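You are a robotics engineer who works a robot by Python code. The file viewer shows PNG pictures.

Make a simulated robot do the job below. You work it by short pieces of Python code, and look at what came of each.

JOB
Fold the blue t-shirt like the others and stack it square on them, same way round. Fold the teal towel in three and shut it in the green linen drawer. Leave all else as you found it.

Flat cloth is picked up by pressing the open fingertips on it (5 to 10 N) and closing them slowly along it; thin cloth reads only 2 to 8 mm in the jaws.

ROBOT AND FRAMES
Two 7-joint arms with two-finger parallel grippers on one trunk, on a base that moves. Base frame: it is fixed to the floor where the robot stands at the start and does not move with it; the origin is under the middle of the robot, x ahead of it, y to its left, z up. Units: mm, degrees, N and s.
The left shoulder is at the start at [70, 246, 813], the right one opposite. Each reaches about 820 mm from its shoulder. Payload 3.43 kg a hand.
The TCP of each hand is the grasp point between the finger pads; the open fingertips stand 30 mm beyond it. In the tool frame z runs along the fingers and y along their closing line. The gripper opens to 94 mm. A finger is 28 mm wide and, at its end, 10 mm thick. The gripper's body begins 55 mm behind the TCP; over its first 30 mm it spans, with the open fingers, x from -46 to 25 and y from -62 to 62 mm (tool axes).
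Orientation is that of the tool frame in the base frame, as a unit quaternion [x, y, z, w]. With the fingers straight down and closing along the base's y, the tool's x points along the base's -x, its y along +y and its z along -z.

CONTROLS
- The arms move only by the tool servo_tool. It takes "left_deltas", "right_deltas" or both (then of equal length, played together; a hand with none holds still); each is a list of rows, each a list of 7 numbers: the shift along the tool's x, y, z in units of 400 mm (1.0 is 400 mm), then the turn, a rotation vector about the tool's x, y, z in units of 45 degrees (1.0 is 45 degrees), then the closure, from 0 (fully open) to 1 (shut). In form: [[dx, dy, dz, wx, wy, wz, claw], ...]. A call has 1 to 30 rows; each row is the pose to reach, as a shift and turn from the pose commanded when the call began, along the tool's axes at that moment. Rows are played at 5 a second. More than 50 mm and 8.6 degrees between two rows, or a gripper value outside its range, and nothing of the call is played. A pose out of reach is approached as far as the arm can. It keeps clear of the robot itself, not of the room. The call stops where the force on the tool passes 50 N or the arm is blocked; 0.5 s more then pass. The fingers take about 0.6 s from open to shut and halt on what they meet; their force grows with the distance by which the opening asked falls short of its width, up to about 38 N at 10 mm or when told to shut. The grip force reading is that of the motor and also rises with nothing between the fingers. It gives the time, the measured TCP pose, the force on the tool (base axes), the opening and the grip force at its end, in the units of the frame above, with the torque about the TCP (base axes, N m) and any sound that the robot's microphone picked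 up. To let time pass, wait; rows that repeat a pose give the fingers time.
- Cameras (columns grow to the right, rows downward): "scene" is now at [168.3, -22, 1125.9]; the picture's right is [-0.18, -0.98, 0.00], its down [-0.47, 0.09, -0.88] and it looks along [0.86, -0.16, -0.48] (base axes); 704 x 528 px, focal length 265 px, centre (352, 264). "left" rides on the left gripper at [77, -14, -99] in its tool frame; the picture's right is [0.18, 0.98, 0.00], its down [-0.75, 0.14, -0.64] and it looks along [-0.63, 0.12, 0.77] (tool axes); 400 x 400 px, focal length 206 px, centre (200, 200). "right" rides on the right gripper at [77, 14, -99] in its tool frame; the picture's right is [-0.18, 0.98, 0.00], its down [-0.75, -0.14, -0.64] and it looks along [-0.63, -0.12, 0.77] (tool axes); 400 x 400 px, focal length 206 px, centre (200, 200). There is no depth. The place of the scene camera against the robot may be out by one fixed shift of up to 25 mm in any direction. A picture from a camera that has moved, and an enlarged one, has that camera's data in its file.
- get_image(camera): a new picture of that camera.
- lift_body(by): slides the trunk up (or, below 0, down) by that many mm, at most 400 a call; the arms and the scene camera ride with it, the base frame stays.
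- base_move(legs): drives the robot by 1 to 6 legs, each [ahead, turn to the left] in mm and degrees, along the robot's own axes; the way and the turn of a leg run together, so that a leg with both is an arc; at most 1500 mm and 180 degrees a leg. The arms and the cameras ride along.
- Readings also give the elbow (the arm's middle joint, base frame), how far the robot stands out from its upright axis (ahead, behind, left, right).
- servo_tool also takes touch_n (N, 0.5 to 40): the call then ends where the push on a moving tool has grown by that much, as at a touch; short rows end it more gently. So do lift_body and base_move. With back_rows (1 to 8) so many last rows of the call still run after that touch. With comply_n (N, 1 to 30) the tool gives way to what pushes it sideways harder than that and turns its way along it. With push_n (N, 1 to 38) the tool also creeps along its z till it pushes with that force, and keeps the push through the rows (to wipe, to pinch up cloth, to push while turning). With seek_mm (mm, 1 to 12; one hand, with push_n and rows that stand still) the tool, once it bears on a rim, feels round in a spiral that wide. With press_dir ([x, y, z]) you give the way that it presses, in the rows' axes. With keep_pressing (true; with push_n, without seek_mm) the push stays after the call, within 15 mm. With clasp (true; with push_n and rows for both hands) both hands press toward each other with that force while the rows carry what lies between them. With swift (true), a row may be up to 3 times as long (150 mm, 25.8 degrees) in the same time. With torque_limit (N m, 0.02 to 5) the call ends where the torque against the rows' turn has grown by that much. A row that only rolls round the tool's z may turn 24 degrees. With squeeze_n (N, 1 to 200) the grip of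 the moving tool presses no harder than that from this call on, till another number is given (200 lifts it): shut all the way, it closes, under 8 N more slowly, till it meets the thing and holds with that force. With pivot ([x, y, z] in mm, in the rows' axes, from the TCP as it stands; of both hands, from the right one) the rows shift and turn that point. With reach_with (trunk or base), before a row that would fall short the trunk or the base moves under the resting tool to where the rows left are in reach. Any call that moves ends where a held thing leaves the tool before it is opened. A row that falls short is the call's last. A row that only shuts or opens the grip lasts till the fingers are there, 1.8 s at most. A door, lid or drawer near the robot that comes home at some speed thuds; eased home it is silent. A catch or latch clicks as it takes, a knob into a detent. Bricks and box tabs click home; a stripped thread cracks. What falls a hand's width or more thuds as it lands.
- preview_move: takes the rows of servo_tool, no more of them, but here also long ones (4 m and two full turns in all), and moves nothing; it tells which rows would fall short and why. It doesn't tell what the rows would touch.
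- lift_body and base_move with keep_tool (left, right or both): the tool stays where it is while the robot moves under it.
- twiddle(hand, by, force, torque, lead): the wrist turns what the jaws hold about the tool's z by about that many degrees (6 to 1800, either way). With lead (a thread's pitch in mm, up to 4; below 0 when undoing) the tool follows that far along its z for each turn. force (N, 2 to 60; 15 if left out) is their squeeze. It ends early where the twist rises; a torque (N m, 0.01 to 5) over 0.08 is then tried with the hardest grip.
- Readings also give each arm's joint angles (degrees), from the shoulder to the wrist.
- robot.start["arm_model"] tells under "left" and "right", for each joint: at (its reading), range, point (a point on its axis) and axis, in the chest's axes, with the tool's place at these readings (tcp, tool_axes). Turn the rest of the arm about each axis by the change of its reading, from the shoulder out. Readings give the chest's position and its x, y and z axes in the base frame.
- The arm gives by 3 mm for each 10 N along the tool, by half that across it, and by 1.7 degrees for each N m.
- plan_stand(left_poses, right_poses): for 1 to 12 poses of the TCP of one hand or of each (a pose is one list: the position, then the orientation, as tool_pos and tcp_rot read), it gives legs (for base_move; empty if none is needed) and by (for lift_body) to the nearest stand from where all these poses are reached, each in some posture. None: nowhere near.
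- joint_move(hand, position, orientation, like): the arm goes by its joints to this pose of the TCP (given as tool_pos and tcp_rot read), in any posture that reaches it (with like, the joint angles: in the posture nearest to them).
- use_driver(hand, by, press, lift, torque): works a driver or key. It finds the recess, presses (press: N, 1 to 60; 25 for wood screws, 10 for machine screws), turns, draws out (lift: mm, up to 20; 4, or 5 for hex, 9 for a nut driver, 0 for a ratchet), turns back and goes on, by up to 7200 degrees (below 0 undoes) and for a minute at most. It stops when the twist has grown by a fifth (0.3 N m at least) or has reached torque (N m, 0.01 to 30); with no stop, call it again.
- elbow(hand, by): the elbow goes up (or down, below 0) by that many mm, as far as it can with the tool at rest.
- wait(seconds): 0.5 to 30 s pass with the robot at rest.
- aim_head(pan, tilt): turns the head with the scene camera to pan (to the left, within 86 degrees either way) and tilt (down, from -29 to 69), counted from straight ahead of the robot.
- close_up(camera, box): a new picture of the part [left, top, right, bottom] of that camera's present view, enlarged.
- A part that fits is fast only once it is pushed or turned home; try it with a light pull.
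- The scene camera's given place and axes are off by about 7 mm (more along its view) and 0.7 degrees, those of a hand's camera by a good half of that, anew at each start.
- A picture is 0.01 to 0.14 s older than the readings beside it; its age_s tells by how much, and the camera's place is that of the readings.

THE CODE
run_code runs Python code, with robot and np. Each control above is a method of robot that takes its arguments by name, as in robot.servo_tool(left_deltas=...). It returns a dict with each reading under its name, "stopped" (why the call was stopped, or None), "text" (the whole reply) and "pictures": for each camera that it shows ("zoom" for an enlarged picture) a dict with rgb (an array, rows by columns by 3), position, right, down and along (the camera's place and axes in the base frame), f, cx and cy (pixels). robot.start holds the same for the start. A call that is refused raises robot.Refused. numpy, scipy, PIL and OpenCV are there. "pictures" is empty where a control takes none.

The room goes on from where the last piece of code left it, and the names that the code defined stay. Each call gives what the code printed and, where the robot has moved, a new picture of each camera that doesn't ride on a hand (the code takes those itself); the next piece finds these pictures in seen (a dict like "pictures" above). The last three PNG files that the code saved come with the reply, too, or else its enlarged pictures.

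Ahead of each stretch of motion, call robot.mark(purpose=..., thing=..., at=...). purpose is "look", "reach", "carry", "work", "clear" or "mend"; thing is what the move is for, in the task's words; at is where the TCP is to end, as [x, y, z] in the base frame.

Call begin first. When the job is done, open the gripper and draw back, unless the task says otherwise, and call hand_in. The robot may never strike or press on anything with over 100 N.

Request:
begin()

```text
The code runs in /workdir/runs/start0.
t: 0.0
left_tool_pos: [454.7, 241.2, 1036.4]
left_tcp_rot: [-0.001, 1.0, 0.0, 0.001]
left_force: [0.0, 0.0, 0.0]
left_wrist_torque: [0.0, 0.0, 0.0]
left_gripper_width: 93.9
left_grip_force: 0.0
left_joint angles: [161.6, 23.2, 41.5, 62.6, 30.9, -151.9, 86.6]
left_elbow: [177.0, 342.0, 1066.0]
right_tool_pos: [337.2, -121.3, 998.7]
right_tcp_rot: [-0.001, 1.0, 0.0, 0.0]
right_force: [0.0, 0.0, 0.0]
right_wrist_torque: [0.0, 0.0, 0.0]
right_gripper_width: 93.9
right_grip_force: 0.0
right_joint angles: [156.1, 33.4, 75.5, 91.9, 23.5, -144.4, 119.5]
right_elbow: [181.0, -382.0, 1045.0]
trunk travel left (down, up): [-393.0, 447.0]
robot x, y, heading: [-0.5, 1.3, -0.1]
stands out: [500.0, 270.0, 420.0, 460.0]
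chest position: [0.0, 0.0, 813.0]
chest axes: [[1.0, 0.0, -0.0001], [0.0, 1.0, 0.0], [0.0001, 0.0, 1.0]]
head pan, tilt: [-10.6, 28.4]
at 0 s; pictures: scene
```

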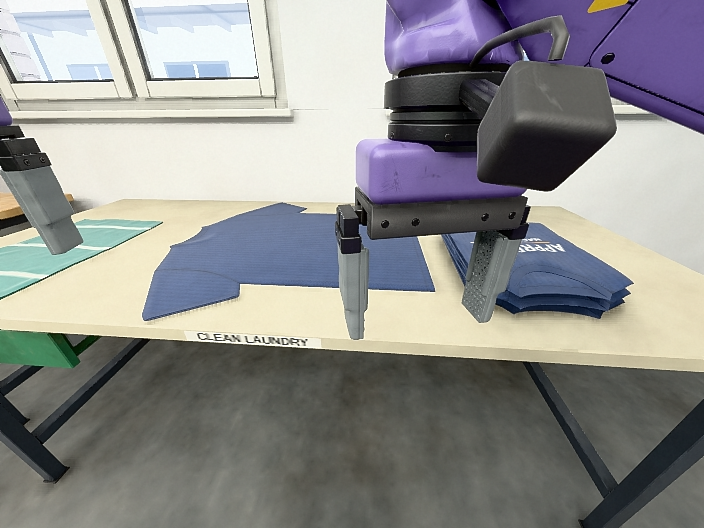

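```python
from PIL import Image
import json
print(robot.start.keys())
print(robot.start['text'])
print(robot.start['arm_model'])
for c in ['left','right','scene']:
    r=robot.get_image(camera=c)
    p=r['pictures'][c]
    print(c,{k:v for k,v in p.items() if k!='rgb'})
    Image.fromarray(p['rgb']).resize((p['rgb'].shape[1]*2,p['rgb'].shape[0]*2),Image.LANCZOS).save(f'{c}0.png')
```

```text
dict_keys(['stopped', 'text', 't', 'left_tool_pos', 'left_tcp_rot', 'left_force', 'left_wrist_torque', 'left_gripper_width', 'left_grip_force', 'left_joint angles', 'left_elbow', 'right_tool_pos', 'right_tcp_rot', 'right_force', 'right_wrist_torque', 'right_gripper_width', 'right_grip_force', 'right_joint angles', 'right_elbow', 'trunk travel left (down, up)', 'robot x, y, heading', 'stands out', 'chest position', 'chest axes', 'head pan, tilt', 'pictures', 'arm_model'])
t: 0.0
left_tool_pos: [454.7, 241.2, 1036.4]
left_tcp_rot: [-0.001, 1.0, 0.0, 0.001]
left_force: [0.0, 0.0, 0.0]
left_wrist_torque: [0.0, 0.0, 0.0]
left_gripper_width: 93.9
left_grip_force: 0.0
left_joint angles: [161.6, 23.2, 41.5, 62.6, 30.9, -151.9, 86.6]
left_elbow: [177.0, 342.0, 1066.0]
right_tool_pos: [337.2, -121.3, 998.7]
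right_tcp_rot: [-0.001, 1.0, 0.0, 0.0]
right_force: [0.0, 0.0, 0.0]
right_wrist_torque: [0.0, 0.0, 0.0]
right_gripper_width: 93.9
right_grip_force: 0.0
right_joint angles: [156.1, 33.4, 75.5, 91.9, 23.5, -144.4, 119.5]
right_elbow: [181.0, -382.0, 1045.0]
trunk travel left (down, up): [-393.0, 447.0]
robot x, y, heading: [-0.5, 1.3, -0.1]
stands out: [500.0, 270.0, 420.0, 460.0]
chest position: [0.0, 0.0, 813.0]
chest axes: [[1.0, 0.0, -0.0001], [0.0, 1.0, 0.0], [0.0001, 0.0, 1.0]]
head pan, tilt: [-10.6, 28.4]
{'left': {'at': [161.62, 23.21, 41.46, 62.57, 30.89, -151.88, 86.61], 'range': [[-66.0, 170.0], [-23.0, 147.0], [-147.0, 147.0], [2.0, 144.0], [-164.0, 164.0], [-164.0, 164.0], [-172.0, 172.0]], 'point': [[69.9, 177.0, 0.1], [69.9, 246.3, 0.1], [95.1, 280.5, 75.8], [177.3, 342.3, 253.0], [263.8, 322.6, 319.9], [454.3, 241.0, 413.6], [454.4, 241.1, 358.6]], 'axis': [[0.0, -1.0, 0.0], [-0.949, 0.0, 0.3152], [-0.2897, -0.394, -0.8723], [0.5353, 0.6888, -0.4889], [-0.8377, 0.3586, -0.4119], [-0.8649, -0.0523, 0.4991], [-0.0012, -0.0005, 1.0]], 'slides': [False, False, False, False, False, False, False], 'tcp': [454.5, 241.1, 223.6], 'tool_axes': [[-1.0, -0.0011, -0.0012], [-0.0011, 1.0, 0.0005], [0.0012, 0.0005, -1.0]]}, 'right': {'at': [156.07, 33.45, 75.45, 91.89, 23.48, -144.43, 119.47], 'range': [[-66.0, 170.0], [-23.0, 147.0], [-147.0, 147.0], [2.0, 144.0], [-164.0, 164.0], [-164.0, 164.0], [-172.0, 172.0]], 'point': [[69.9, -177.1, 0.1], [69.9, -246.3, 0.1], [99.3, -294.2, 66.3], [181.1, -382.0, 232.3], [238.1, -309.2, 293.9], [336.9, -121.5, 375.9], [337.0, -121.4, 320.9]], 'axis': [[0.0, -1.0, 0.0], [0.9141, 0.0, -0.4055], [0.3384, -0.5512, 0.7627], [-0.8286, 0.2096, 0.5191], [0.4346, 0.8253, 0.3605], [0.7537, 0.4273, -0.4994], [0.0007, 0.0005, -1.0]], 'slides':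 [False, False, False, False, False, False, False], 'tcp': [337.1, -121.4, 185.9], 'tool_axes': [[-1.0, -0.0014, -0.0007], [-0.0014, 1.0, 0.0005], [0.0007, 0.0005, -1.0]]}}
left {'position': array([ 378. ,  226.4, 1136.5]), 'right': array([-1.850e-01,  9.827e-01, -9.000e-04]), 'down': array([0.7526, 0.1423, 0.6428]), 'along': array([ 0.6319,  0.1183, -0.766 ]), 'f': 205.9, 'cx': 200.0, 'cy': 200.0, 'age_s': 0.024}
right {'position': array([ 259.5, -106.8, 1098.2]), 'right': array([ 1.830e-01,  9.832e-01, -3.000e-04]), 'down': array([ 0.7532, -0.1399,  0.6427]), 'along': array([ 0.6317, -0.1179, -0.7662]), 'f': 205.9, 'cx': 200.0, 'cy': 200.0, 'age_s': 0.048}
scene {'position': array([ 168.3,  -22. , 1125.9]), 'right': array([-0.1832, -0.9831,  0.    ]), 'down': array([-0.4683,  0.0872, -0.8793]), 'along': array([ 0.8644, -0.1611, -0.4763]), 'f': 265.4, 'cx': 352.0, 'cy': 264.0, 'age_s': 0.041}
at 0 s; pictures: left0.png, right0.png, scene0.png
```

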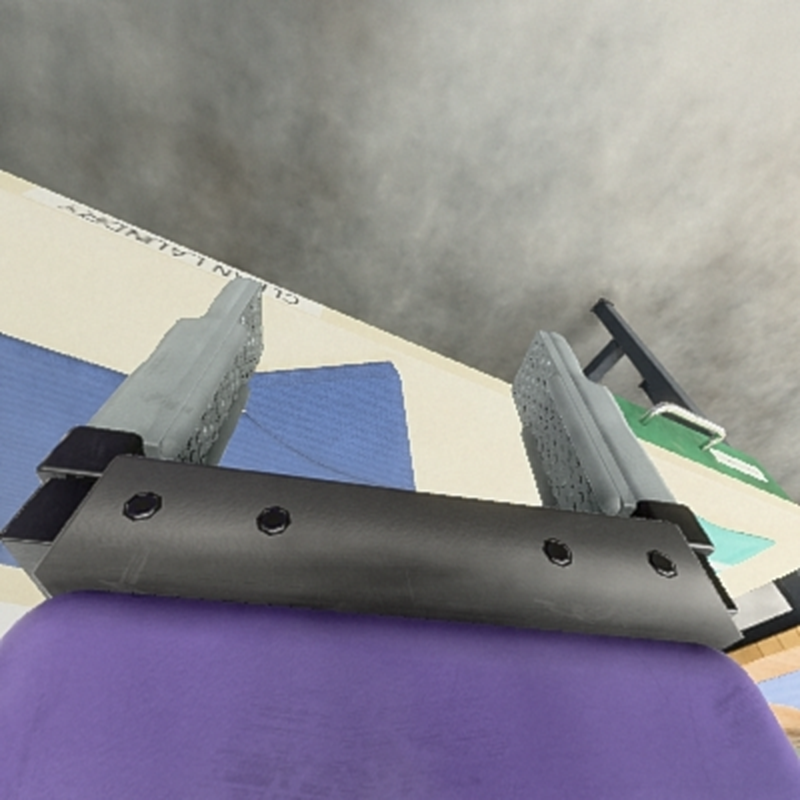

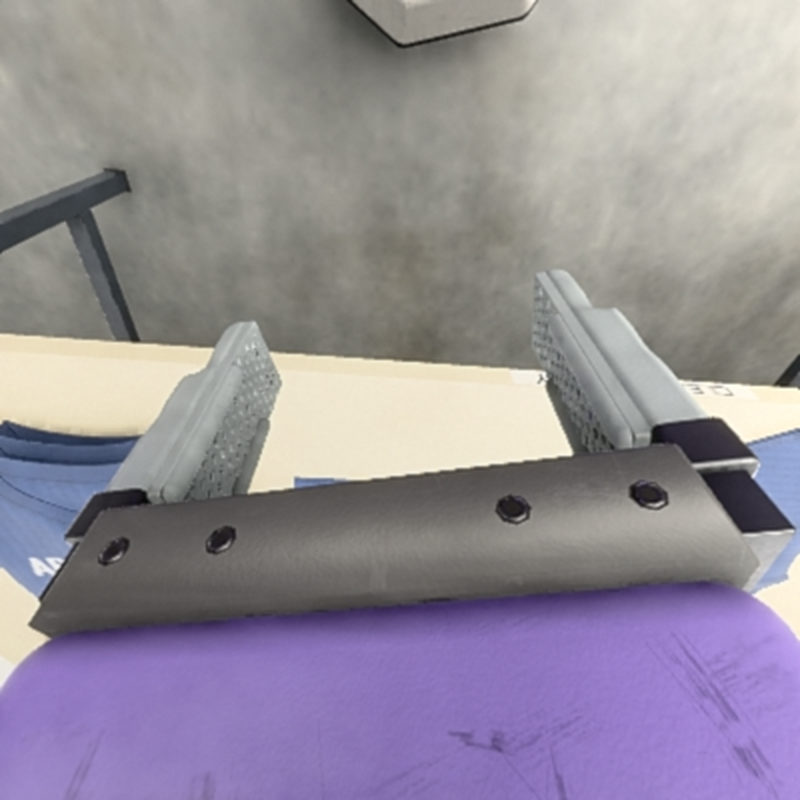

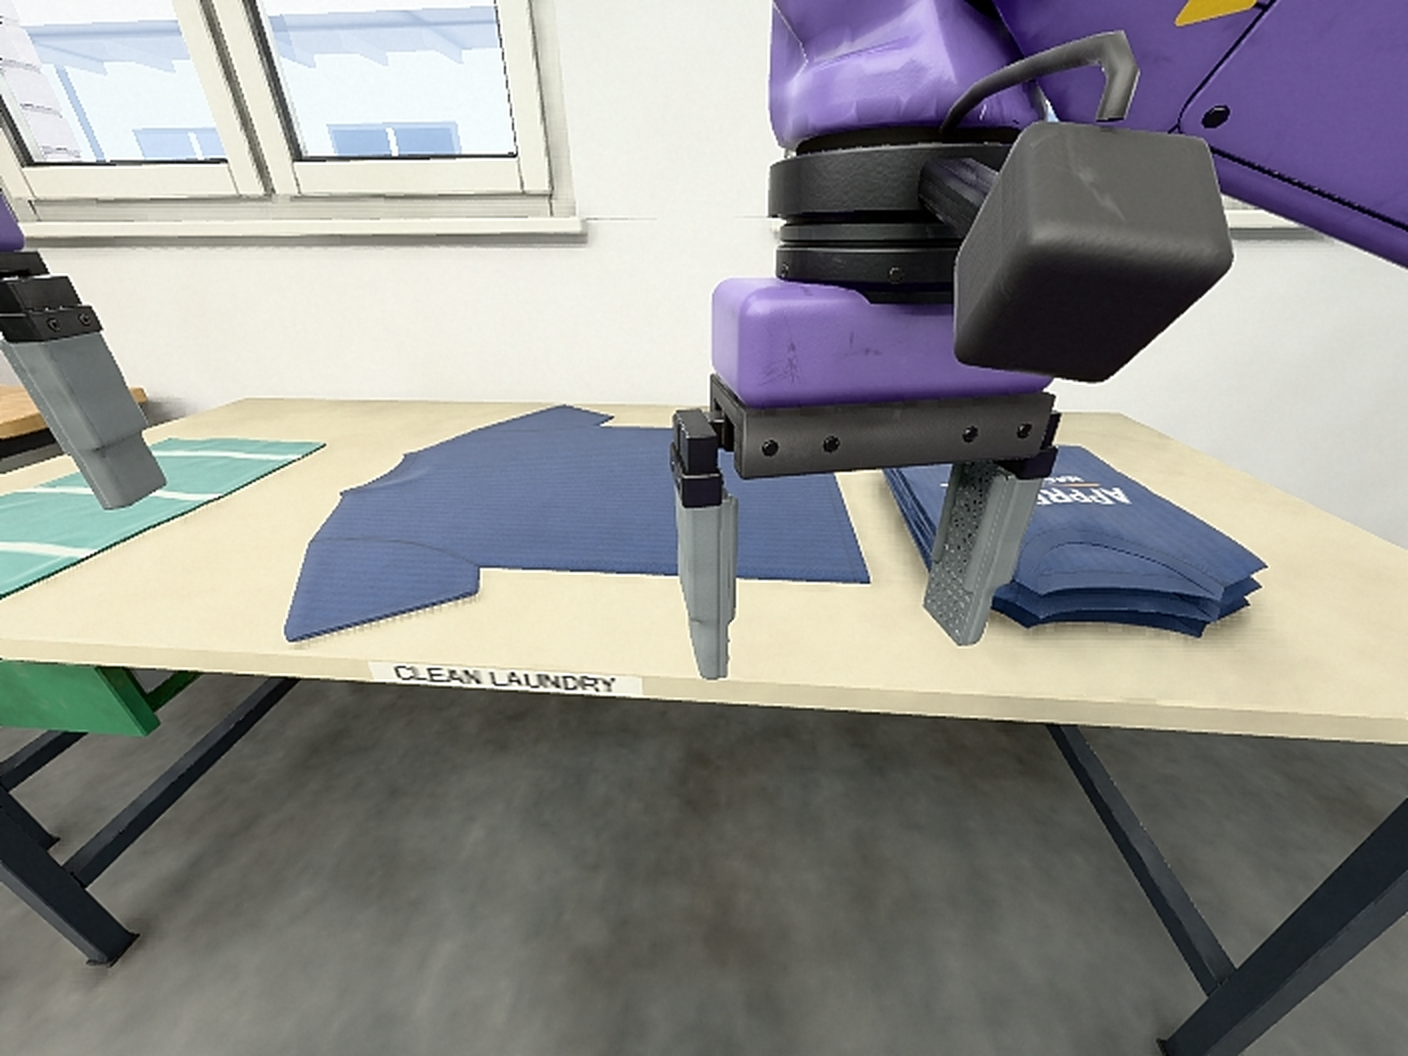

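```python
import cv2
from scipy.spatial.transform import Rotation as R
from scipy.spatial.transform import Slerp
np.set_printoptions(precision=1,suppress=True,linewidth=150)
def ray(p,u,v):
    d=np.array(p['along'])+np.array(p['right'])*(u-p['cx'])/p['f']+np.array(p['down'])*(v-p['cy'])/p['f']
    return np.array(p['position'],float),d/np.linalg.norm(d)
def onz(p,u,v,z):
    o,d=ray(p,u,v); return o+d*(z-o[2])/d[2]
def proj(p,X):
    X=np.array(X,float)-np.array(p['position'])
    zz=X@np.array(p['along'])
    return np.stack([p['cx']+p['f']*(X@np.array(p['right']))/zz,p['cy']+p['f']*(X@np.array(p['down']))/zz],-1)
def tri(obs):
    A=np.zeros((3,3));b=np.zeros(3)
    for p,u,v in obs:
        o,d=ray(p,u,v);M=np.eye(3)-np.outer(d,d);A+=M;b+=M@o
    X=np.linalg.solve(A,b)
    return X,[float(np.round(np.linalg.norm(np.cross(X-ray(*ob)[0],ray(*ob)[1])),1)) for ob in obs]
def pic(c):
    return robot.get_image(camera=c)['pictures'][c]
def zoom(c,box):
    return robot.close_up(camera=c,box=box)['pictures']['zoom']
def save(p,name,s=1):
    im=Image.fromarray(p['rgb'] if isinstance(p,dict) else p)
    if s!=1: im=im.resize((int(im.width*s),int(im.height*s)),Image.LANCZOS)
    im.save(name)
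S0=pic('scene');L0=pic('left');R0=pic('right')
print(tri([(S0,143.5,320),(L0,197,181)]))
print(tri([(S0,435,291.5),(R0,147,239)]))
z=zoom('scene',[430,200,650,340]);print({k:v for k,v in z.items() if k!='rgb'},z['rgb'].shape);save(z,'a.png')
z=zoom('scene',[120,185,360,350]);save(z,'b.png')
z=zoom('left',[280,140,400,330]);save(z,'c.png')
```

```text
(array([586.6, 262.9, 825.6]), [4.4, 4.4])
(array([ 604.2, -290.7,  796.5]), [4.3, 4.3])
{'position': array([ 168.3,  -22. , 1125.9]), 'right': array([-0.2, -1. ,  0. ]), 'down': array([-0.5,  0.1, -0.9]), 'along': array([ 0.9, -0.2, -0.5]), 'f': 849.3, 'cx': -249.6, 'cy': 244.8, 'age_s': 0.041} (528, 704, 3)
at 0 s; pictures: a.png, b.png, c.png
```

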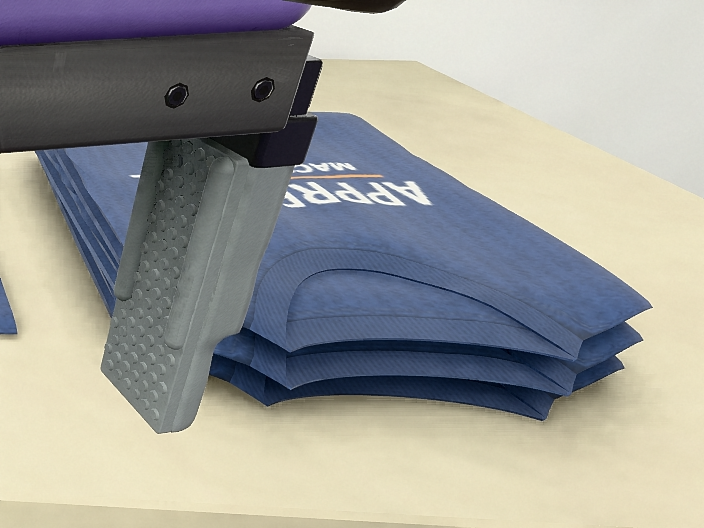

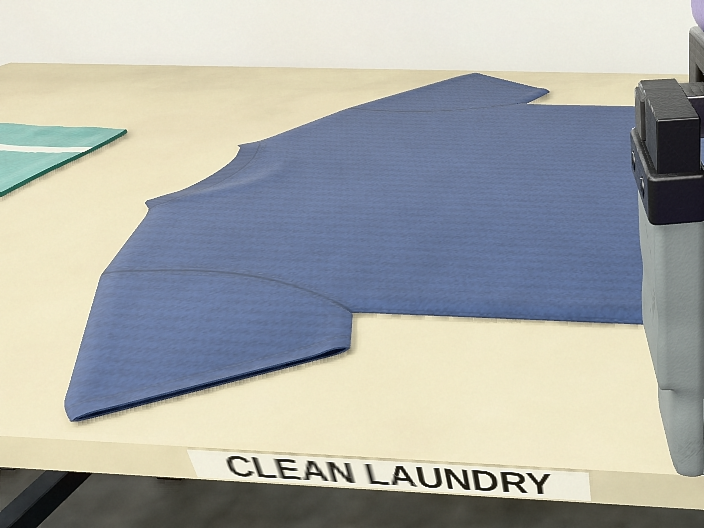

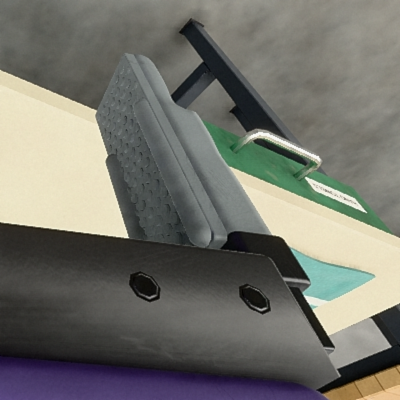

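```python
pts={'near sleeve tip':(143.5,320),'near sleeve low':(239,296),'near armpit':(240,284),'near shoulder':(155,271),'near neck':(171,247),'far neck':(203,227),'far shoulder':(240,214),'far sleeve tip':(282,202.5),'far sleeve low':(306,208),'far armpit':(299,213),'near hem':(435,291.5),
'table front L':(0,320),'table front R':(704,360),'table far L':(123,199),'table far R':(560,206.5),'towel far R':(163,222),'towel far L':(83,219),'towel near':(0,298),'stack nearR':(633,284),'stack farR':(540,223),'stack farL':(442,234)}
for z in (790,810):
    print(z)
    for k,(u,v) in pts.items(): print('  ',k,onz(S0,u,v,z))
print(robot.plan_stand.__doc__)
```

```text
790
   near sleeve tip [629.9 297.6 790. ]
   near sleeve low [679.3 132.6 790. ]
   near armpit [729.5 139.2 790. ]
   near shoulder [832.7 361.9 790. ]
   near neck [983.6 380.9 790. ]
   far neck [1148.8  337.6  790. ]
   far shoulder [1282.   234.6  790. ]
   far sleeve tip [1426.9   74.1  790. ]
   far sleeve low [1317.7  -32.5  790. ]
   far armpit [1251.4   -1.8  790. ]
   near hem [ 617.4 -294.   790. ]
   table front L [680.2 567.3 790. ]
   table front R [ 359.4 -628.1  790. ]
   table far L [1632.1  835.1  790. ]
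   table far R [ 1134.7 -1139.1   790. ]
   towel far R [1233.3  501.3  790. ]
   towel far L [1327.8  820.3  790. ]
   towel near [765.7 636.1 790. ]
   stack nearR [ 561.5 -762.1  790. ]
   stack farR [ 964.5 -881.3  790. ]
   stack farL [ 930.5 -471.5  790. ]
810
   near sleeve tip [602.4 278.5 810. ]
   near sleeve low [648.9 123.4 810. ]
   near armpit [696.1 129.6 810. ]
   near shoulder [793.2 339.1 810. ]
   near neck [935.  356.9 810. ]
   far neck [1090.5  316.2  810. ]
   far shoulder [1215.7  219.4  810. ]
   far sleeve tip [1352.    68.4  810. ]
   far sleeve low [1249.3  -31.9  810. ]
   far armpit [1186.9   -3.   810. ]
   near hem [ 590.6 -277.8  810. ]
   table front L [649.7 532.2 810. ]
   table front R [ 348.1 -592.1  810. ]
   table far L [1544.9  784.   810. ]
   table far R [ 1077.2 -1072.6   810. ]
   towel far R [1169.9  470.1  810. ]
   towel far L [1258.7  770.2  810. ]
   towel near [730.1 597.  810. ]
   stack nearR [ 538.1 -718.   810. ]
   stack farR [ 917.1 -830.1  810. ]
   stack farL [ 885.1 -444.7  810. ]
None
at 0 s; pictures: none, as the robot has not moved
```

```python
robot.mark(purpose="look",thing="blue t-shirt and the stack",at=[455,241,1436])
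r=robot.lift_body(by=400)
print(r['text'])
r=robot.aim_head(pan=-15,tilt=52)
print(r['text'])
S1=pic('scene');L1=pic('left');R1=pic('right')
save(L1,'l.png',2);save(R1,'r.png',2);save(S1,'s.png',2)
```

```text
t: 5.4
left_tool_pos: [454.7, 241.3, 1435.8]
left_tcp_rot: [0.0, 1.0, 0.0, 0.0]
left_force: [0.4, -0.9, -0.3]
left_wrist_torque: [0.11, 0.08, 0.0]
left_gripper_width: 93.9
left_grip_force: 0.1
left_joint angles: [161.6, 23.2, 41.4, 62.7, 30.8, -151.8, 86.5]
left_elbow: [177.0, 343.0, 1466.0]
right_tool_pos: [337.3, -120.9, 1397.8]
right_tcp_rot: [-0.001, 1.0, 0.0, 0.0]
right_force: [0.6, 0.3, -0.2]
right_wrist_torque: [-0.04, 0.09, 0.0]
right_gripper_width: 93.9
right_grip_force: 0.1
right_joint angles: [155.9, 33.5, 75.6, 92.0, 23.3, -144.3, 119.5]
right_elbow: [182.0, -382.0, 1445.0]
trunk travel left (down, up): [-793.0, 47.0]
robot x, y, heading: [-0.5, 1.3, -0.1]
stands out: [500.0, 270.0, 420.0, 460.0]
chest position: [0.1, 0.0, 1212.9]
chest axes: [[1.0, 0.0, -0.0001], [0.0, 1.0, 0.0], [0.0001, 0.0, 1.0]]
head pan, tilt: [-10.6, 28.4]
t: 6.6
left_tool_pos: [454.7, 241.3, 1436.3]
left_tcp_rot: [-0.001, 1.0, 0.0, 0.0]
left_force: [0.8, -0.5, -0.3]
left_wrist_torque: [0.07, 0.12, 0.0]
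left_gripper_width: 93.9
left_grip_force: 0.0
left_joint angles: [161.7, 23.1, 41.3, 62.5, 31.0, -151.9, 86.6]
left_elbow: [177.0, 342.0, 1466.0]
right_tool_pos: [337.3, -120.8, 1398.3]
right_tcp_rot: [-0.001, 1.0, 0.0, 0.0]
right_force: [0.9, 0.0, -0.5]
right_wrist_torque: [-0.01, 0.13, 0.0]
right_gripper_width: 93.9
right_grip_force: 0.0
right_joint angles: [156.0, 33.4, 75.5, 91.9, 23.4, -144.4, 119.5]
right_elbow: [181.0, -382.0, 1445.0]
trunk travel left (down, up): [-793.0, 47.0]
robot x, y, heading: [-0.5, 1.3, -0.1]
stands out: [500.0, 270.0, 420.0, 460.0]
chest position: [0.1, 0.0, 1212.7]
chest axes: [[1.0, 0.0, -0.0001], [0.0, 1.0, 0.0], [0.0001, 0.0, 1.0]]
head pan, tilt: [-15.0, 52.0]
at 7 s; pictures: scene, l.png, r.png, s.png
```

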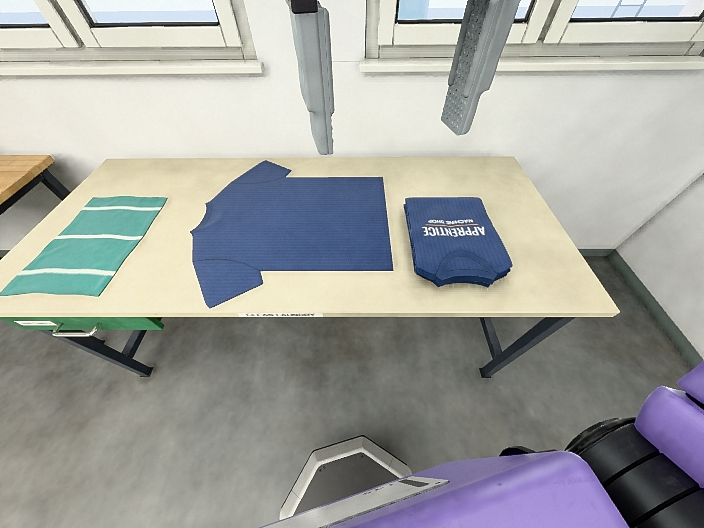

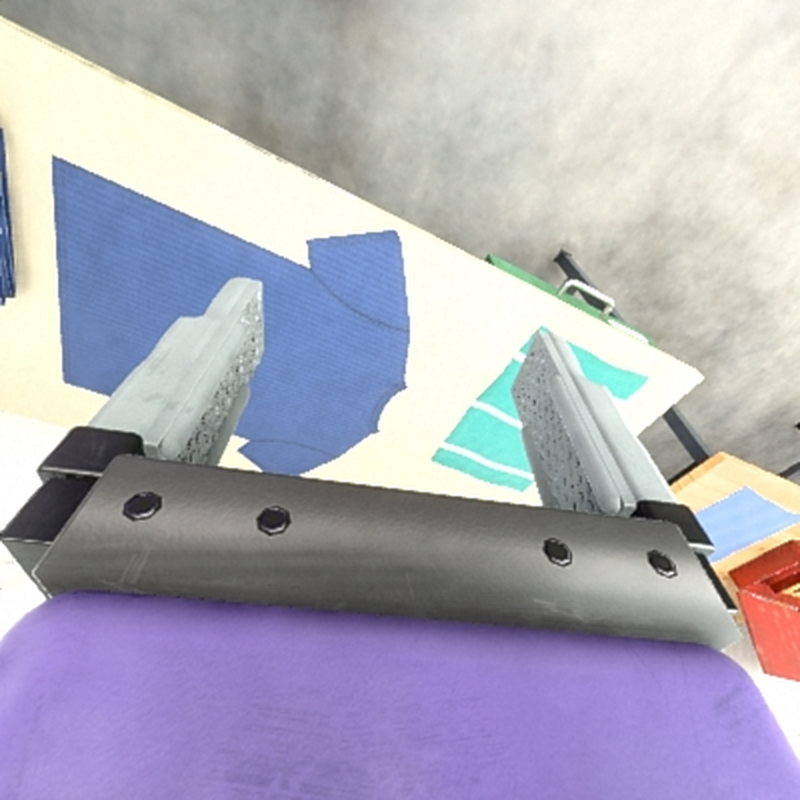

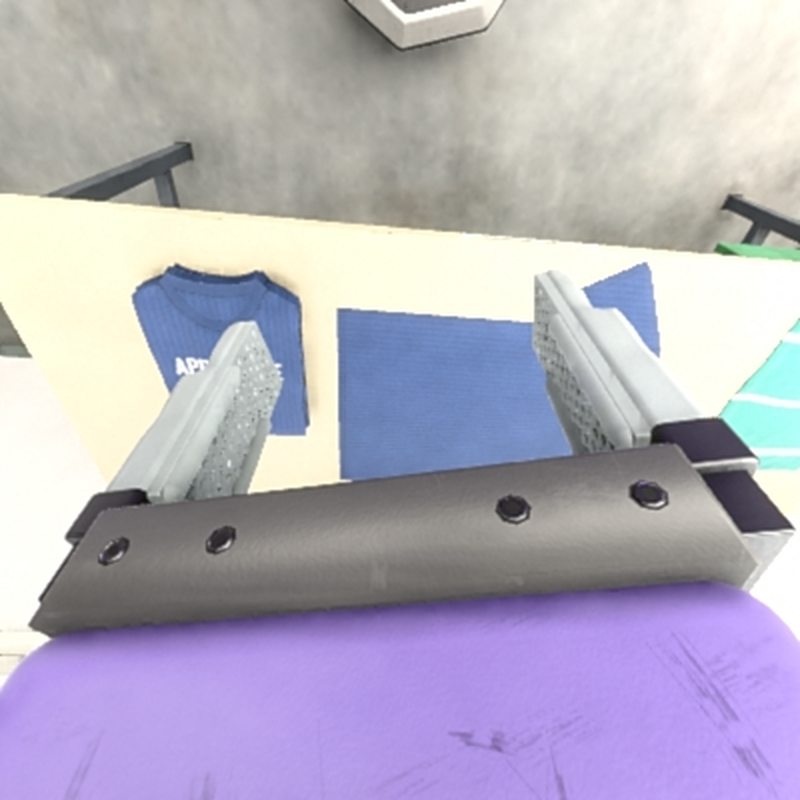

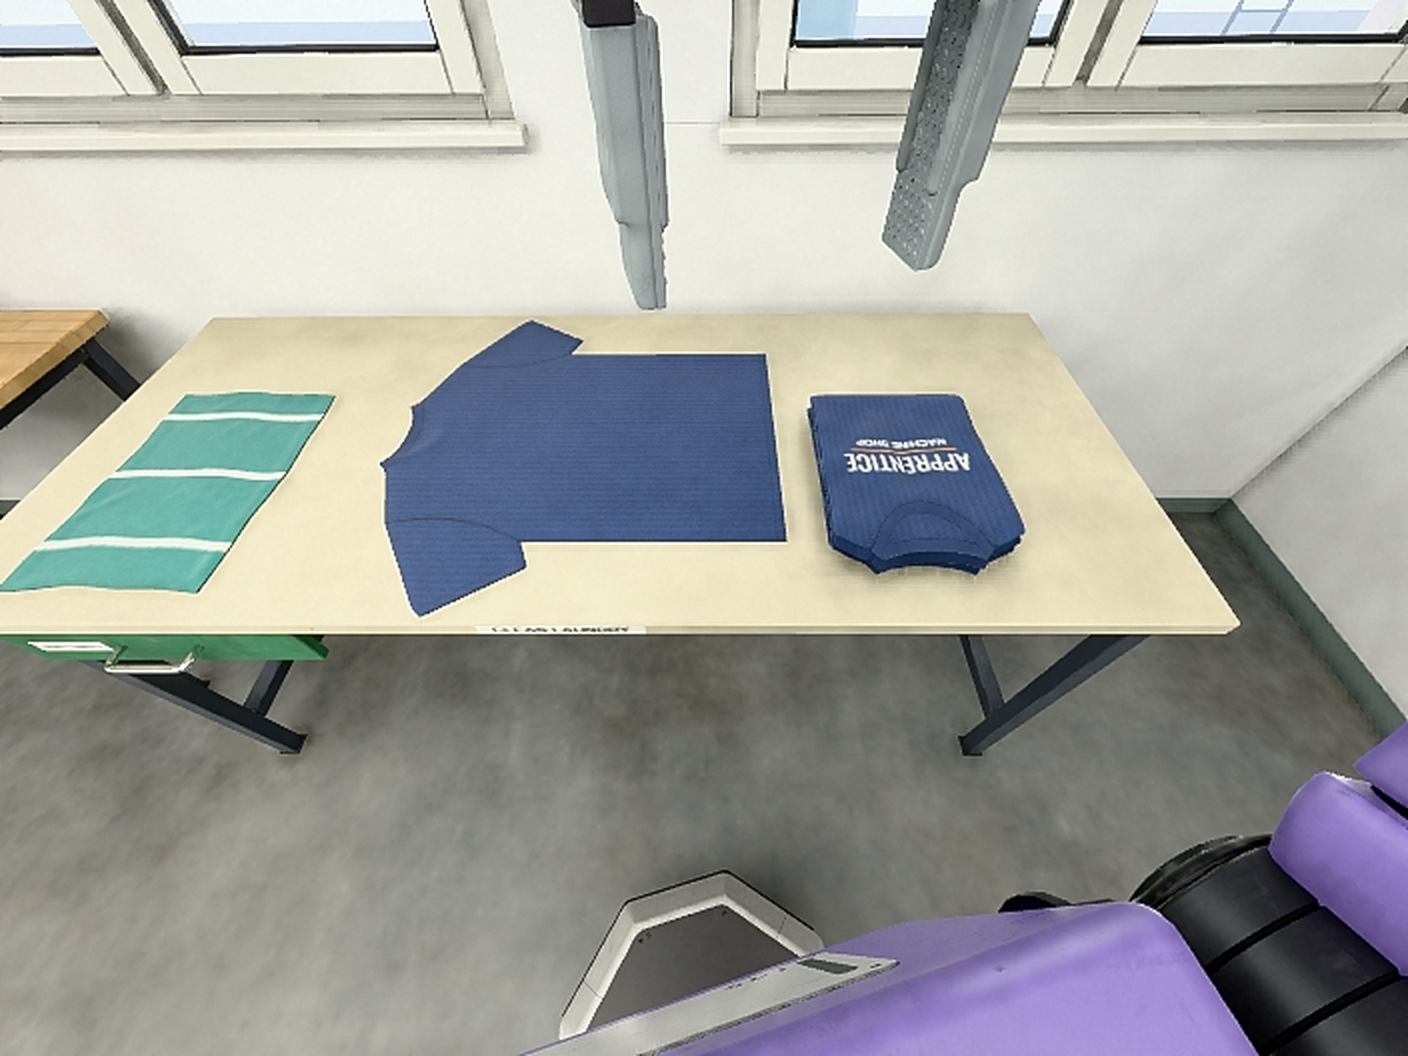

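```python
Zs=zoom('scene',[385,185,535,297]);save(Zs,'a.png',1.5)
Zt=zoom('scene',[180,150,400,315]);save(Zt,'b.png',1.5)
Zw=zoom('scene',[0,185,220,350]);save(Zw,'c.png',1.5)
np.set_printoptions(precision=3)
for z in (S1,Zs,Zt,Zw):print({k:v for k,v in z.items() if k!='rgb'})
np.set_printoptions(precision=1)
print(tri([(S0,143.5,320),(L0,197,181),(S1,209,308),(L1,198.5,115.5),(R1,324,131.5)]))
print(tri([(S0,435,291.5),(R0,147,239),(S1,393.5,270.5),(L1,26,77.5),(R1,169,154)]))
print(tri([(S0,143.5,320),(S1,209,308)]),tri([(L0,197,181),(L1,198.5,115.5)]))
print(tri([(S0,435,291.5),(S1,393.5,270.5)]),tri([(R0,147,239),(R1,169,154)]))
print(tri([(S0,163,222),(S1,167.5,197.5)]))
```

```text
{'position': array([ 142.5,  -24.6, 1480.7]), 'right': array([-0.258, -0.966,  0.   ]), 'down': array([-0.761,  0.203, -0.616]), 'along': array([ 0.595, -0.159, -0.788]), 'f': 265.4, 'cx': 352.0, 'cy': 264.0, 'age_s': 0.042}
{'position': array([ 142.5,  -24.6, 1480.7]), 'right': array([-0.258, -0.966,  0.   ]), 'down': array([-0.761,  0.203, -0.616]), 'along': array([ 0.595, -0.159, -0.788]), 'f': 1245.7, 'cx': -154.9, 'cy': 371.9, 'age_s': 0.042}
{'position': array([ 142.5,  -24.6, 1480.7]), 'right': array([-0.258, -0.966,  0.   ]), 'down': array([-0.761,  0.203, -0.616]), 'along': array([ 0.595, -0.159, -0.788]), 'f': 849.3, 'cx': 550.4, 'cy': 364.8, 'age_s': 0.042}
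{'position': array([ 142.5,  -24.6, 1480.7]), 'right': array([-0.258, -0.966,  0.   ]), 'down': array([-0.761,  0.203, -0.616]), 'along': array([ 0.595, -0.159, -0.788]), 'f': 849.3, 'cx': 1126.4, 'cy': 252.8, 'age_s': 0.042}
(array([600.4, 265.8, 813.7]), [9.4, 4.0, 6.0, 5.4, 8.3])
(array([ 594.3, -284. ,  803.6]), [3.9, 5.1, 1.9, 2.0, 2.2])
(array([595.9, 272. , 815.6]), [1.7, 1.7]) (array([611.1, 264.2, 796. ]), [0.3, 0.3])
(array([ 591.3, -279.2,  809.1]), [0.9, 0.9]) (array([ 590.7, -286.1,  805.4]), [1.5, 1.5])
(array([1157.1,  462. ,  814.3]), [1.6, 1.6])
at 7 s; pictures: a.png, b.png, c.png
```

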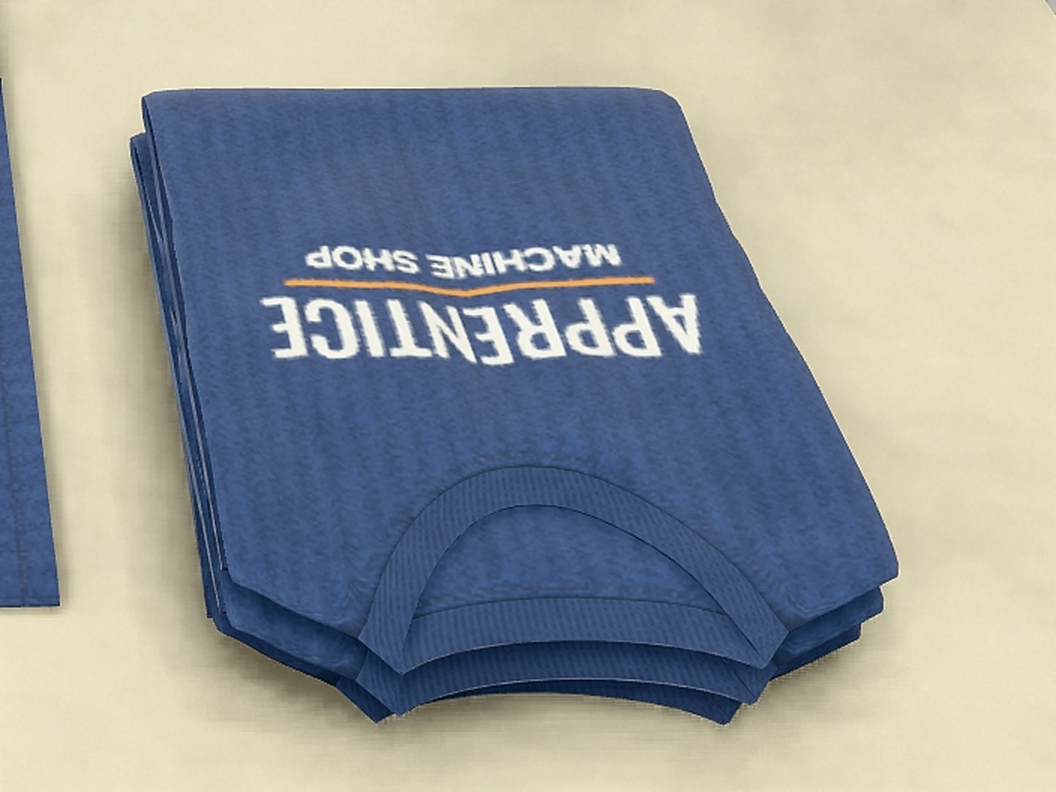

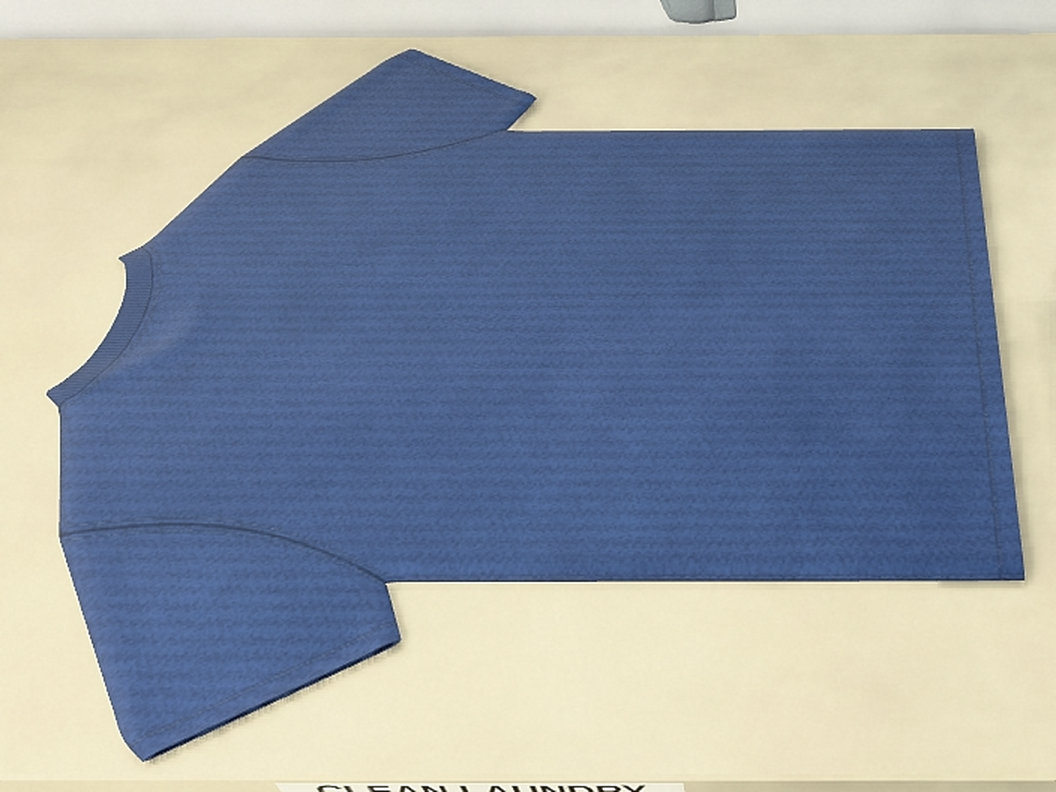

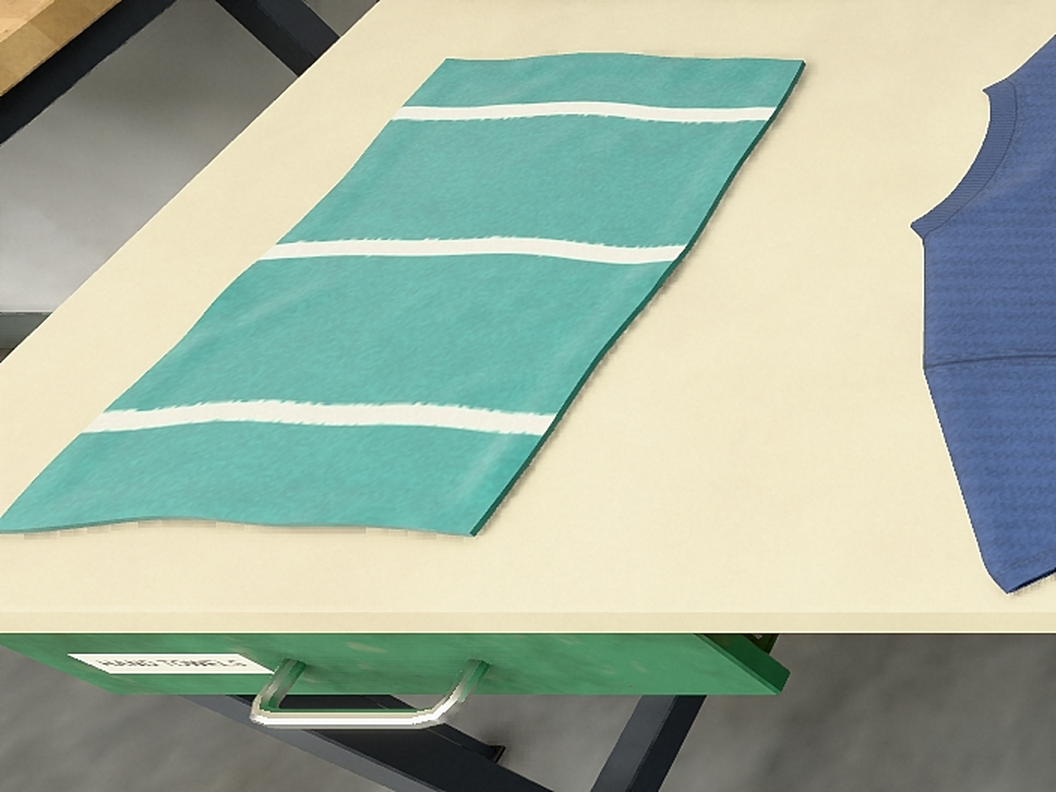

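```python
ZT=802
a=onz(S1,100,313.5,ZT);b=onz(S1,618,313,ZT);print(a,b,np.degrees(np.arctan2(*(a-b)[[1,0]]))-90)
a=onz(S1,106,159,ZT);b=onz(S1,514,156.5,ZT);print(a,b,np.degrees(np.arctan2(*(a-b)[[1,0]]))-90)
TH=np.radians(-15.0)
eU=np.array([np.cos(TH),np.sin(TH),0]);eV=np.array([-np.sin(TH),np.cos(TH),0]);eZ=np.array([0,0,1.])
O=eU*(onz(S1,352,313.2,ZT)@eU);print(O,O@eU)
def T(X): X=np.array(X,float)-O; return np.stack([X@eU,X@eV,X@eZ],-1)
def B(u,v,z): return O+u*eU+v*eV+z*eZ
shirt={'nsl_tip':(143,761),'nsl_low':(401,640),'n_pit':(386,582),'n_sh':(61,538),'n_neck':(47,394),'f_neck':(119,258),'f_sh':(243,156),'fsl_tip':(411,48),'fsl_low':(536,98),'f_pit':(507,130),'f_hem':(974,128),'n_hem':(1024,579)}
for k,(x,y) in shirt.items(): print(k,T(onz(Zt,x/1.5,y/1.5,806)))
for k,(x,y) in {'t_fl':(445,59),'t_fr':(805,62),'t_nr':(474,535),'t_nl':(-4,531)}.items(): print(k,T(onz(Zw,x/1.5,y/1.5,806)))
Z0=zoom
Za0=dict(S0);Za0.update(f=849.3,cx=-249.6,cy=244.8)
print('stack top nearR corner',T(tri([(Za0,653,307),(Zs,899/1.5,573/1.5)])[0]))
print('stack top collar R',T(tri([(Za0,577,360),(Zs,768/1.5,668/1.5)])[0]))
print('stack top collar L',T(tri([(Za0,289,352),(Zs,403/1.5,675/1.5)])[0]))
print('stack bot collar R',T(tri([(Za0,546,420),(Zs,729/1.5,724/1.5)])[0]))
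print('stack top farR',T(tri([(Za0,352,114),(Zs,672/1.5,95/1.5)])[0]))
print('A right bottom',T(tri([(Za0,433,205),(Zs,703/1.5,353/1.5)])[0]))
for k,(x,y) in {'fl':(142,96),'fr':(676,97),'nr':(899,573),'nl':(231,583),'cl':(403,675),'cr':(768,668)}.items(): print(k,T(onz(Zs,x/1.5,y/1.5,860)))
from PIL import ImageDraw
def top(p,u0,u1,v0,v1,z,s=1.0,grid=50,name=None,marks=()):
    W=int((v1-v0)*s);H=int((u1-u0)*s)
    vv=v1-(np.arange(W)+.5)/s;uu=u1-(np.arange(H)+.5)/s
    V,U=np.meshgrid(vv,uu)
    X=O+U[...,None]*eU+V[...,None]*eV+z*eZ
    q=proj(p,X.reshape(-1,3)).reshape(H,W,2).astype(np.float32)-0.5
    im=Image.fromarray(cv2.remap(np.ascontiguousarray(p['rgb']),q[...,0],q[...,1],cv2.INTER_CUBIC))
    d=ImageDraw.Draw(im,'RGBA')
    if grid:
        for v in range(int(np.ceil(v0/grid)*grid),int(v1)+1,grid):
            x=(v1-v)*s;d.line([x,0,x,H],fill=(255,0,0,90 if v%100==0 else 40))
            if v%100==0 or s>=1.5:d.text((x+2,2),str(v),fill=(200,0,0))
        for u in range(int(np.ceil(u0/grid)*grid),int(u1)+1,grid):
            y=(u1-u)*s;d.line([0,y,W,y],fill=(255,0,0,90 if u%100==0 else 40))
            if u%100==0 or s>=1.5:d.text((2,y+2),str(u),fill=(200,0,0))
    for (u,v) in marks:
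        x=(v1-v)*s;y=(u1-u)*s;d.ellipse([x-3,y-3,x+3,y+3],outline=(255,255,0))
    if name: im.save(name)
    return im
top(S1,-100,900,-900,1250,805,0.7,name='a.png')
```

```text
[667.6 573.8 802. ] [ 289.7 -845.2  802. ] -14.911415394001082
[1558.7  793.1  802. ] [ 1082.6 -1072.7   802. ] -14.316448210104596
[ 480.6 -128.8    0. ] 497.57719190632747
nsl_tip [ 12.5 418.9 806. ]
nsl_low [ 98.9 283.3 806. ]
n_pit [144.7 302.6 806. ]
n_sh [181.6 530.2 806. ]
n_neck [317.9 591.1 806. ]
f_neck [473.7 590.9 806. ]
f_sh [612.9 528.9 806. ]
fsl_tip [787.8 415.4 806. ]
fsl_low [703.  282.3 806. ]
f_pit [652.3 301.4 806. ]
f_hem [ 655.6 -120.8  806. ]
n_hem [ 147.4 -117.5  806. ]
t_fl [ 513.4 1054.6  806. ]
t_fr [509.6 751.8 806. ]
t_nr [ 52.2 759.  806. ]
t_nl [  54.9 1054.6  806. ]
stack top nearR corner [ 119.7 -458.6  863.9]
stack top collar R [  81.4 -396.4  850.8]
stack top collar L [  80.4 -247.   847.9]
stack bot collar R [  80.6 -397.   809.8]
stack top farR [ 426.5 -452.7  869.6]
A right bottom [ 245.7 -414.5  865.8]
fl [ 438.2 -182.2  860. ]
fr [ 437.6 -461.1  860. ]
nr [ 123.9 -460.8  860. ]
nl [ 118.5 -180.1  860. ]
cl [  72.1 -242.1  860. ]
cr [  75.6 -390.   860. ]
at 7 s; pictures: a.png
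```

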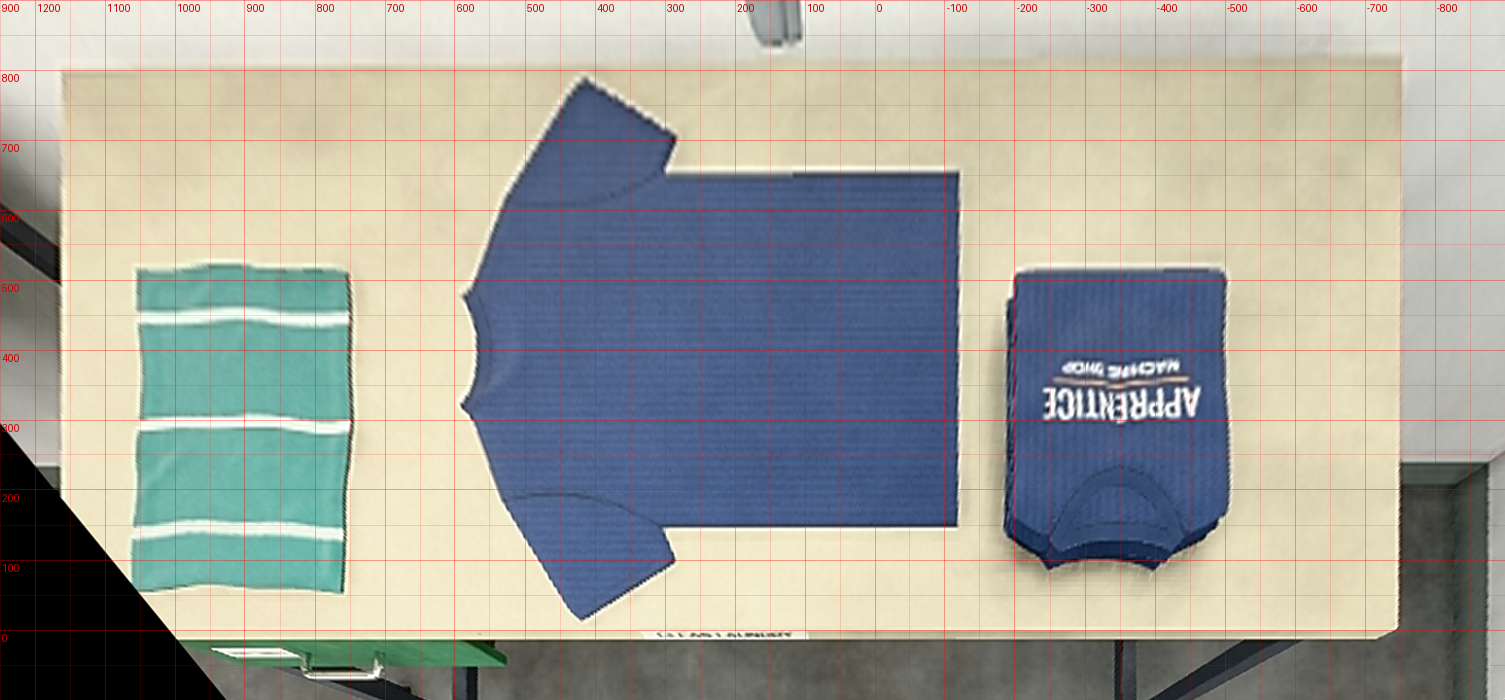

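```python
import datetime
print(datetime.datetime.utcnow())
# base outline and legs
print('base front',tri([(R0,202,23),(R1,202,24),(S1,362,435)]))
for nm,(x,y) in {'footR':(486,377),'footL':(145,376)}.items(): print(nm,T(onz(S1,x,y,0)))
def ori(yaw=0,tilt=0,roll=0):
    # fingers down; yaw (deg, from table normal, left +); tilt: fingers lean forward(+); roll: spin about the tool's z afterwards
    R0_=R.from_quat([0,1,0,0])
    return R.from_euler('z',np.degrees(TH)+yaw,degrees=True)*R.from_euler('y',-tilt,degrees=True)*R0_*R.from_euler('z',roll,degrees=True)
print(ori(0,30).apply([0,0,1])*100)
for u in (500,550,600,650,700,750,800):
  for tilt in (0,40):
    lp=[list(B(u,400,832))+list(ori(0,tilt).as_quat())]
    rp=[list(B(u,-100,832))+list(ori(0,tilt).as_quat())]
    try:
        r=robot.plan_stand(left_poses=lp,right_poses=rp)
        print(u,tilt,r['text'] if r else r)
    except Exception as e: print(u,tilt,e)
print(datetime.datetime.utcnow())
```

```text
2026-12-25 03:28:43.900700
base front (array([249.1, -96.6, 151.8]), [1.7, 1.9, 0.4])
footR [  42.3 -698.8    0. ]
footL [  46.5 1115.3   -0. ]
[ 48.3 -12.9 -86.6]
500 0 legs: [[525.0, 0.0]]
by: -100.0
500 40 legs: [[450.0, 0.0]]
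by: 0.0
550 0 legs: [[0.0, -8.1], [530.3, 0.0], [0.0, -6.9]]
by: 0.0
550 40 legs: [[0.0, -9.5], [456.2, 0.0], [0.0, 9.5]]
by: -100.0
600 0 legs: [[0.0, -8.1], [530.3, 0.0], [0.0, -6.9]]
by: -200.0
600 40 legs: [[525.0, 0.0]]
by: -100.0
650 0 legs: [[0.0, -8.1], [530.3, 0.0], [0.0, -6.9]]
by: -200.0
650 40 legs: [[0.0, -8.1], [530.3, 0.0], [0.0, -6.9]]
by: 0.0
700 0 legs: None
by: None
700 40 legs: [[525.0, 0.0], [0.0, -15.0]]
by: -200.0
750 0 legs: None
by: None
750 40 legs: [[0.0, -8.1], [530.3, 0.0], [0.0, -6.9]]
by: -200.0
800 0 legs: None
by: None
800 40 legs: [[0.0, -8.1], [530.3, 0.0], [0.0, -6.9]]
by: -200.0
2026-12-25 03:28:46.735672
at 7 s; pictures: scene
```

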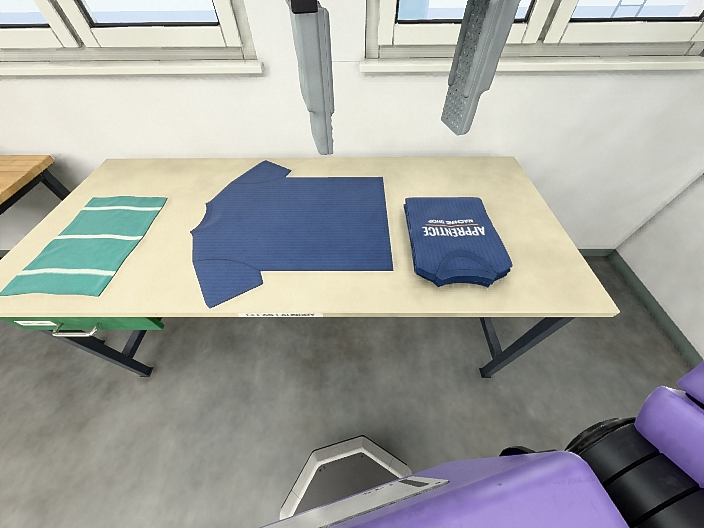

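```python
from scipy.interpolate import CubicSpline, PchipInterpolator
ST=dict(r) if False else None
ST=robot.get_image(camera='scene')
print(ST.keys())
CL={'left':0.0,'right':0.0}
def cur(h):
    s=robot.get_image(camera=h) if 'left_tool_pos' not in ST else ST
    return np.array(s[h+'_tool_pos'],float),R.from_quat(s[h+'_tcp_rot'])
def mkrows(p0,r0,P,RR,C):
    return [list(map(float,np.r_[r0.inv().apply(p-p0)/400,(r0.inv()*q).as_rotvec(degrees=True)/45,np.clip(c,0,1)])) for p,q,c in zip(P,RR,C)]
def claw(w): return 1-w/94.
print(ST['text'])
```

```text
dict_keys(['stopped', 'text', 'taken', 'pictures'])
taken
at 7 s; pictures: none, as the robot has not moved
```

```python
ST={'left_tool_pos':[454.7,241.3,1436.3],'left_tcp_rot':[-0.001,1,0,0],'right_tool_pos':[337.3,-120.8,1398.3],'right_tcp_rot':[-0.001,1,0,0]}
def cur(h): return np.array(ST[h+'_tool_pos'],float),R.from_quat(ST[h+'_tcp_rot'])
def O3(yaw=0,fwd=0,left=0):
    # fingers down, spun by yaw about the vertical (0: closing along the table edge); then fingers lean forward(+u) by fwd and to the left(+v) by left
    q=R.from_euler('z',yaw,degrees=True)*R.from_quat([0,1,0,0])
    q=R.from_rotvec([left,-fwd,0],degrees=True)*q
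    return R.from_euler('z',TH)*q
def path(h,wps,n,ease=True,start=None):
    # wps: list of (s, pos, rot, claw), s in (0,1]; returns n poses
    p0,r0=start if start else cur(h)
    s=np.r_[0,[w[0] for w in wps]]
    P=np.array([p0]+[w[1] for w in wps]);RR=R.concatenate([r0]+[w[2] for w in wps]);C=np.array([CL[h]]+[w[3] for w in wps])
    t=np.arange(1,n+1)/n
    if ease: t=t-0.6*np.sin(2*np.pi*t)/(2*np.pi)
    t=np.clip(t,0,1)
    Pi=PchipInterpolator(s,P)(t) if len(s)>2 else P[0]+np.outer(t,P[1]-P[0])
    return list(Pi),list(Slerp(s,RR)(t)),list(np.interp(t,s,C))
def show(r,hs=('left','right')):
    if r.get('stopped'): print('STOPPED',r['stopped'])
    for h in hs:
        print(h,'uvz',T(r[h+'_tool_pos']),'F',r[h+'_force'],'w',r[h+'_gripper_width'],'gf',r[h+'_grip_force'],'J',r[h+'_joint angles'],'elb',T(r[h+'_elbow']))
    known=('t:','left_','right_','trunk','robot x','stands','chest','head')
    ex=[l for l in r['text'].split('\n') if not l.startswith(known)]
    print('t',r['t'],'chest z',r['chest position'][2],ex)
def upd(r):
    global ST
    ST=r; return r
def run(left=None,right=None,preview=False,quiet=False,**kw):
    tr={k:v for k,v in (('left',left),('right',right)) if v is not None}
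    n=len(next(iter(tr.values()))[0]); base={h:cur(h) for h in tr}
    for i in range(0,n,30):
        a={h+'_deltas':mkrows(*base[h],*[x[i:i+30] for x in tr[h]]) for h in tr}
        if preview:
            r=robot.preview_move(**a);print(r['text']);return r
        r=upd(robot.servo_tool(**a,**kw))
        for h in tr:
            j=min(i+30,n)-1; base[h]=(tr[h][0][j],tr[h][1][j]); CL[h]=tr[h][2][j]
        if r['stopped']: break
    if not quiet: show(r,tuple(tr))
    return r
def coarse(h,poses):
    return [p for p,q in poses],[q for p,q in poses],[0.5]*len(poses)
for h,seq in (('left',[(45,405,900),(45,405,832),(-170,485,890),(46,485,1040)]),('right',[(170,-95,900),(170,-95,832),(-45,-15,870),(46,-15,900)])):
    for yaw in (90,-90):
        P,Q,C=path(h,[(1,B(*seq[0]),O3(yaw),0.5)],18)
        for a,b in zip(seq[:-1],seq[1:]):
            for t in (.25,.5,.75,1): P.append(B(*(np.array(a)*(1-t)+np.array(b)*t)));Q.append(O3(yaw));C.append(.5)
        print(h,yaw); run(**{h:(P,Q,C)},preview=True)
```

```text
left 90
every row is in reach
left -90
every row is in reach
right 90
every row is in reach
right -90
every row is in reach
at 7 s; pictures: scene
```

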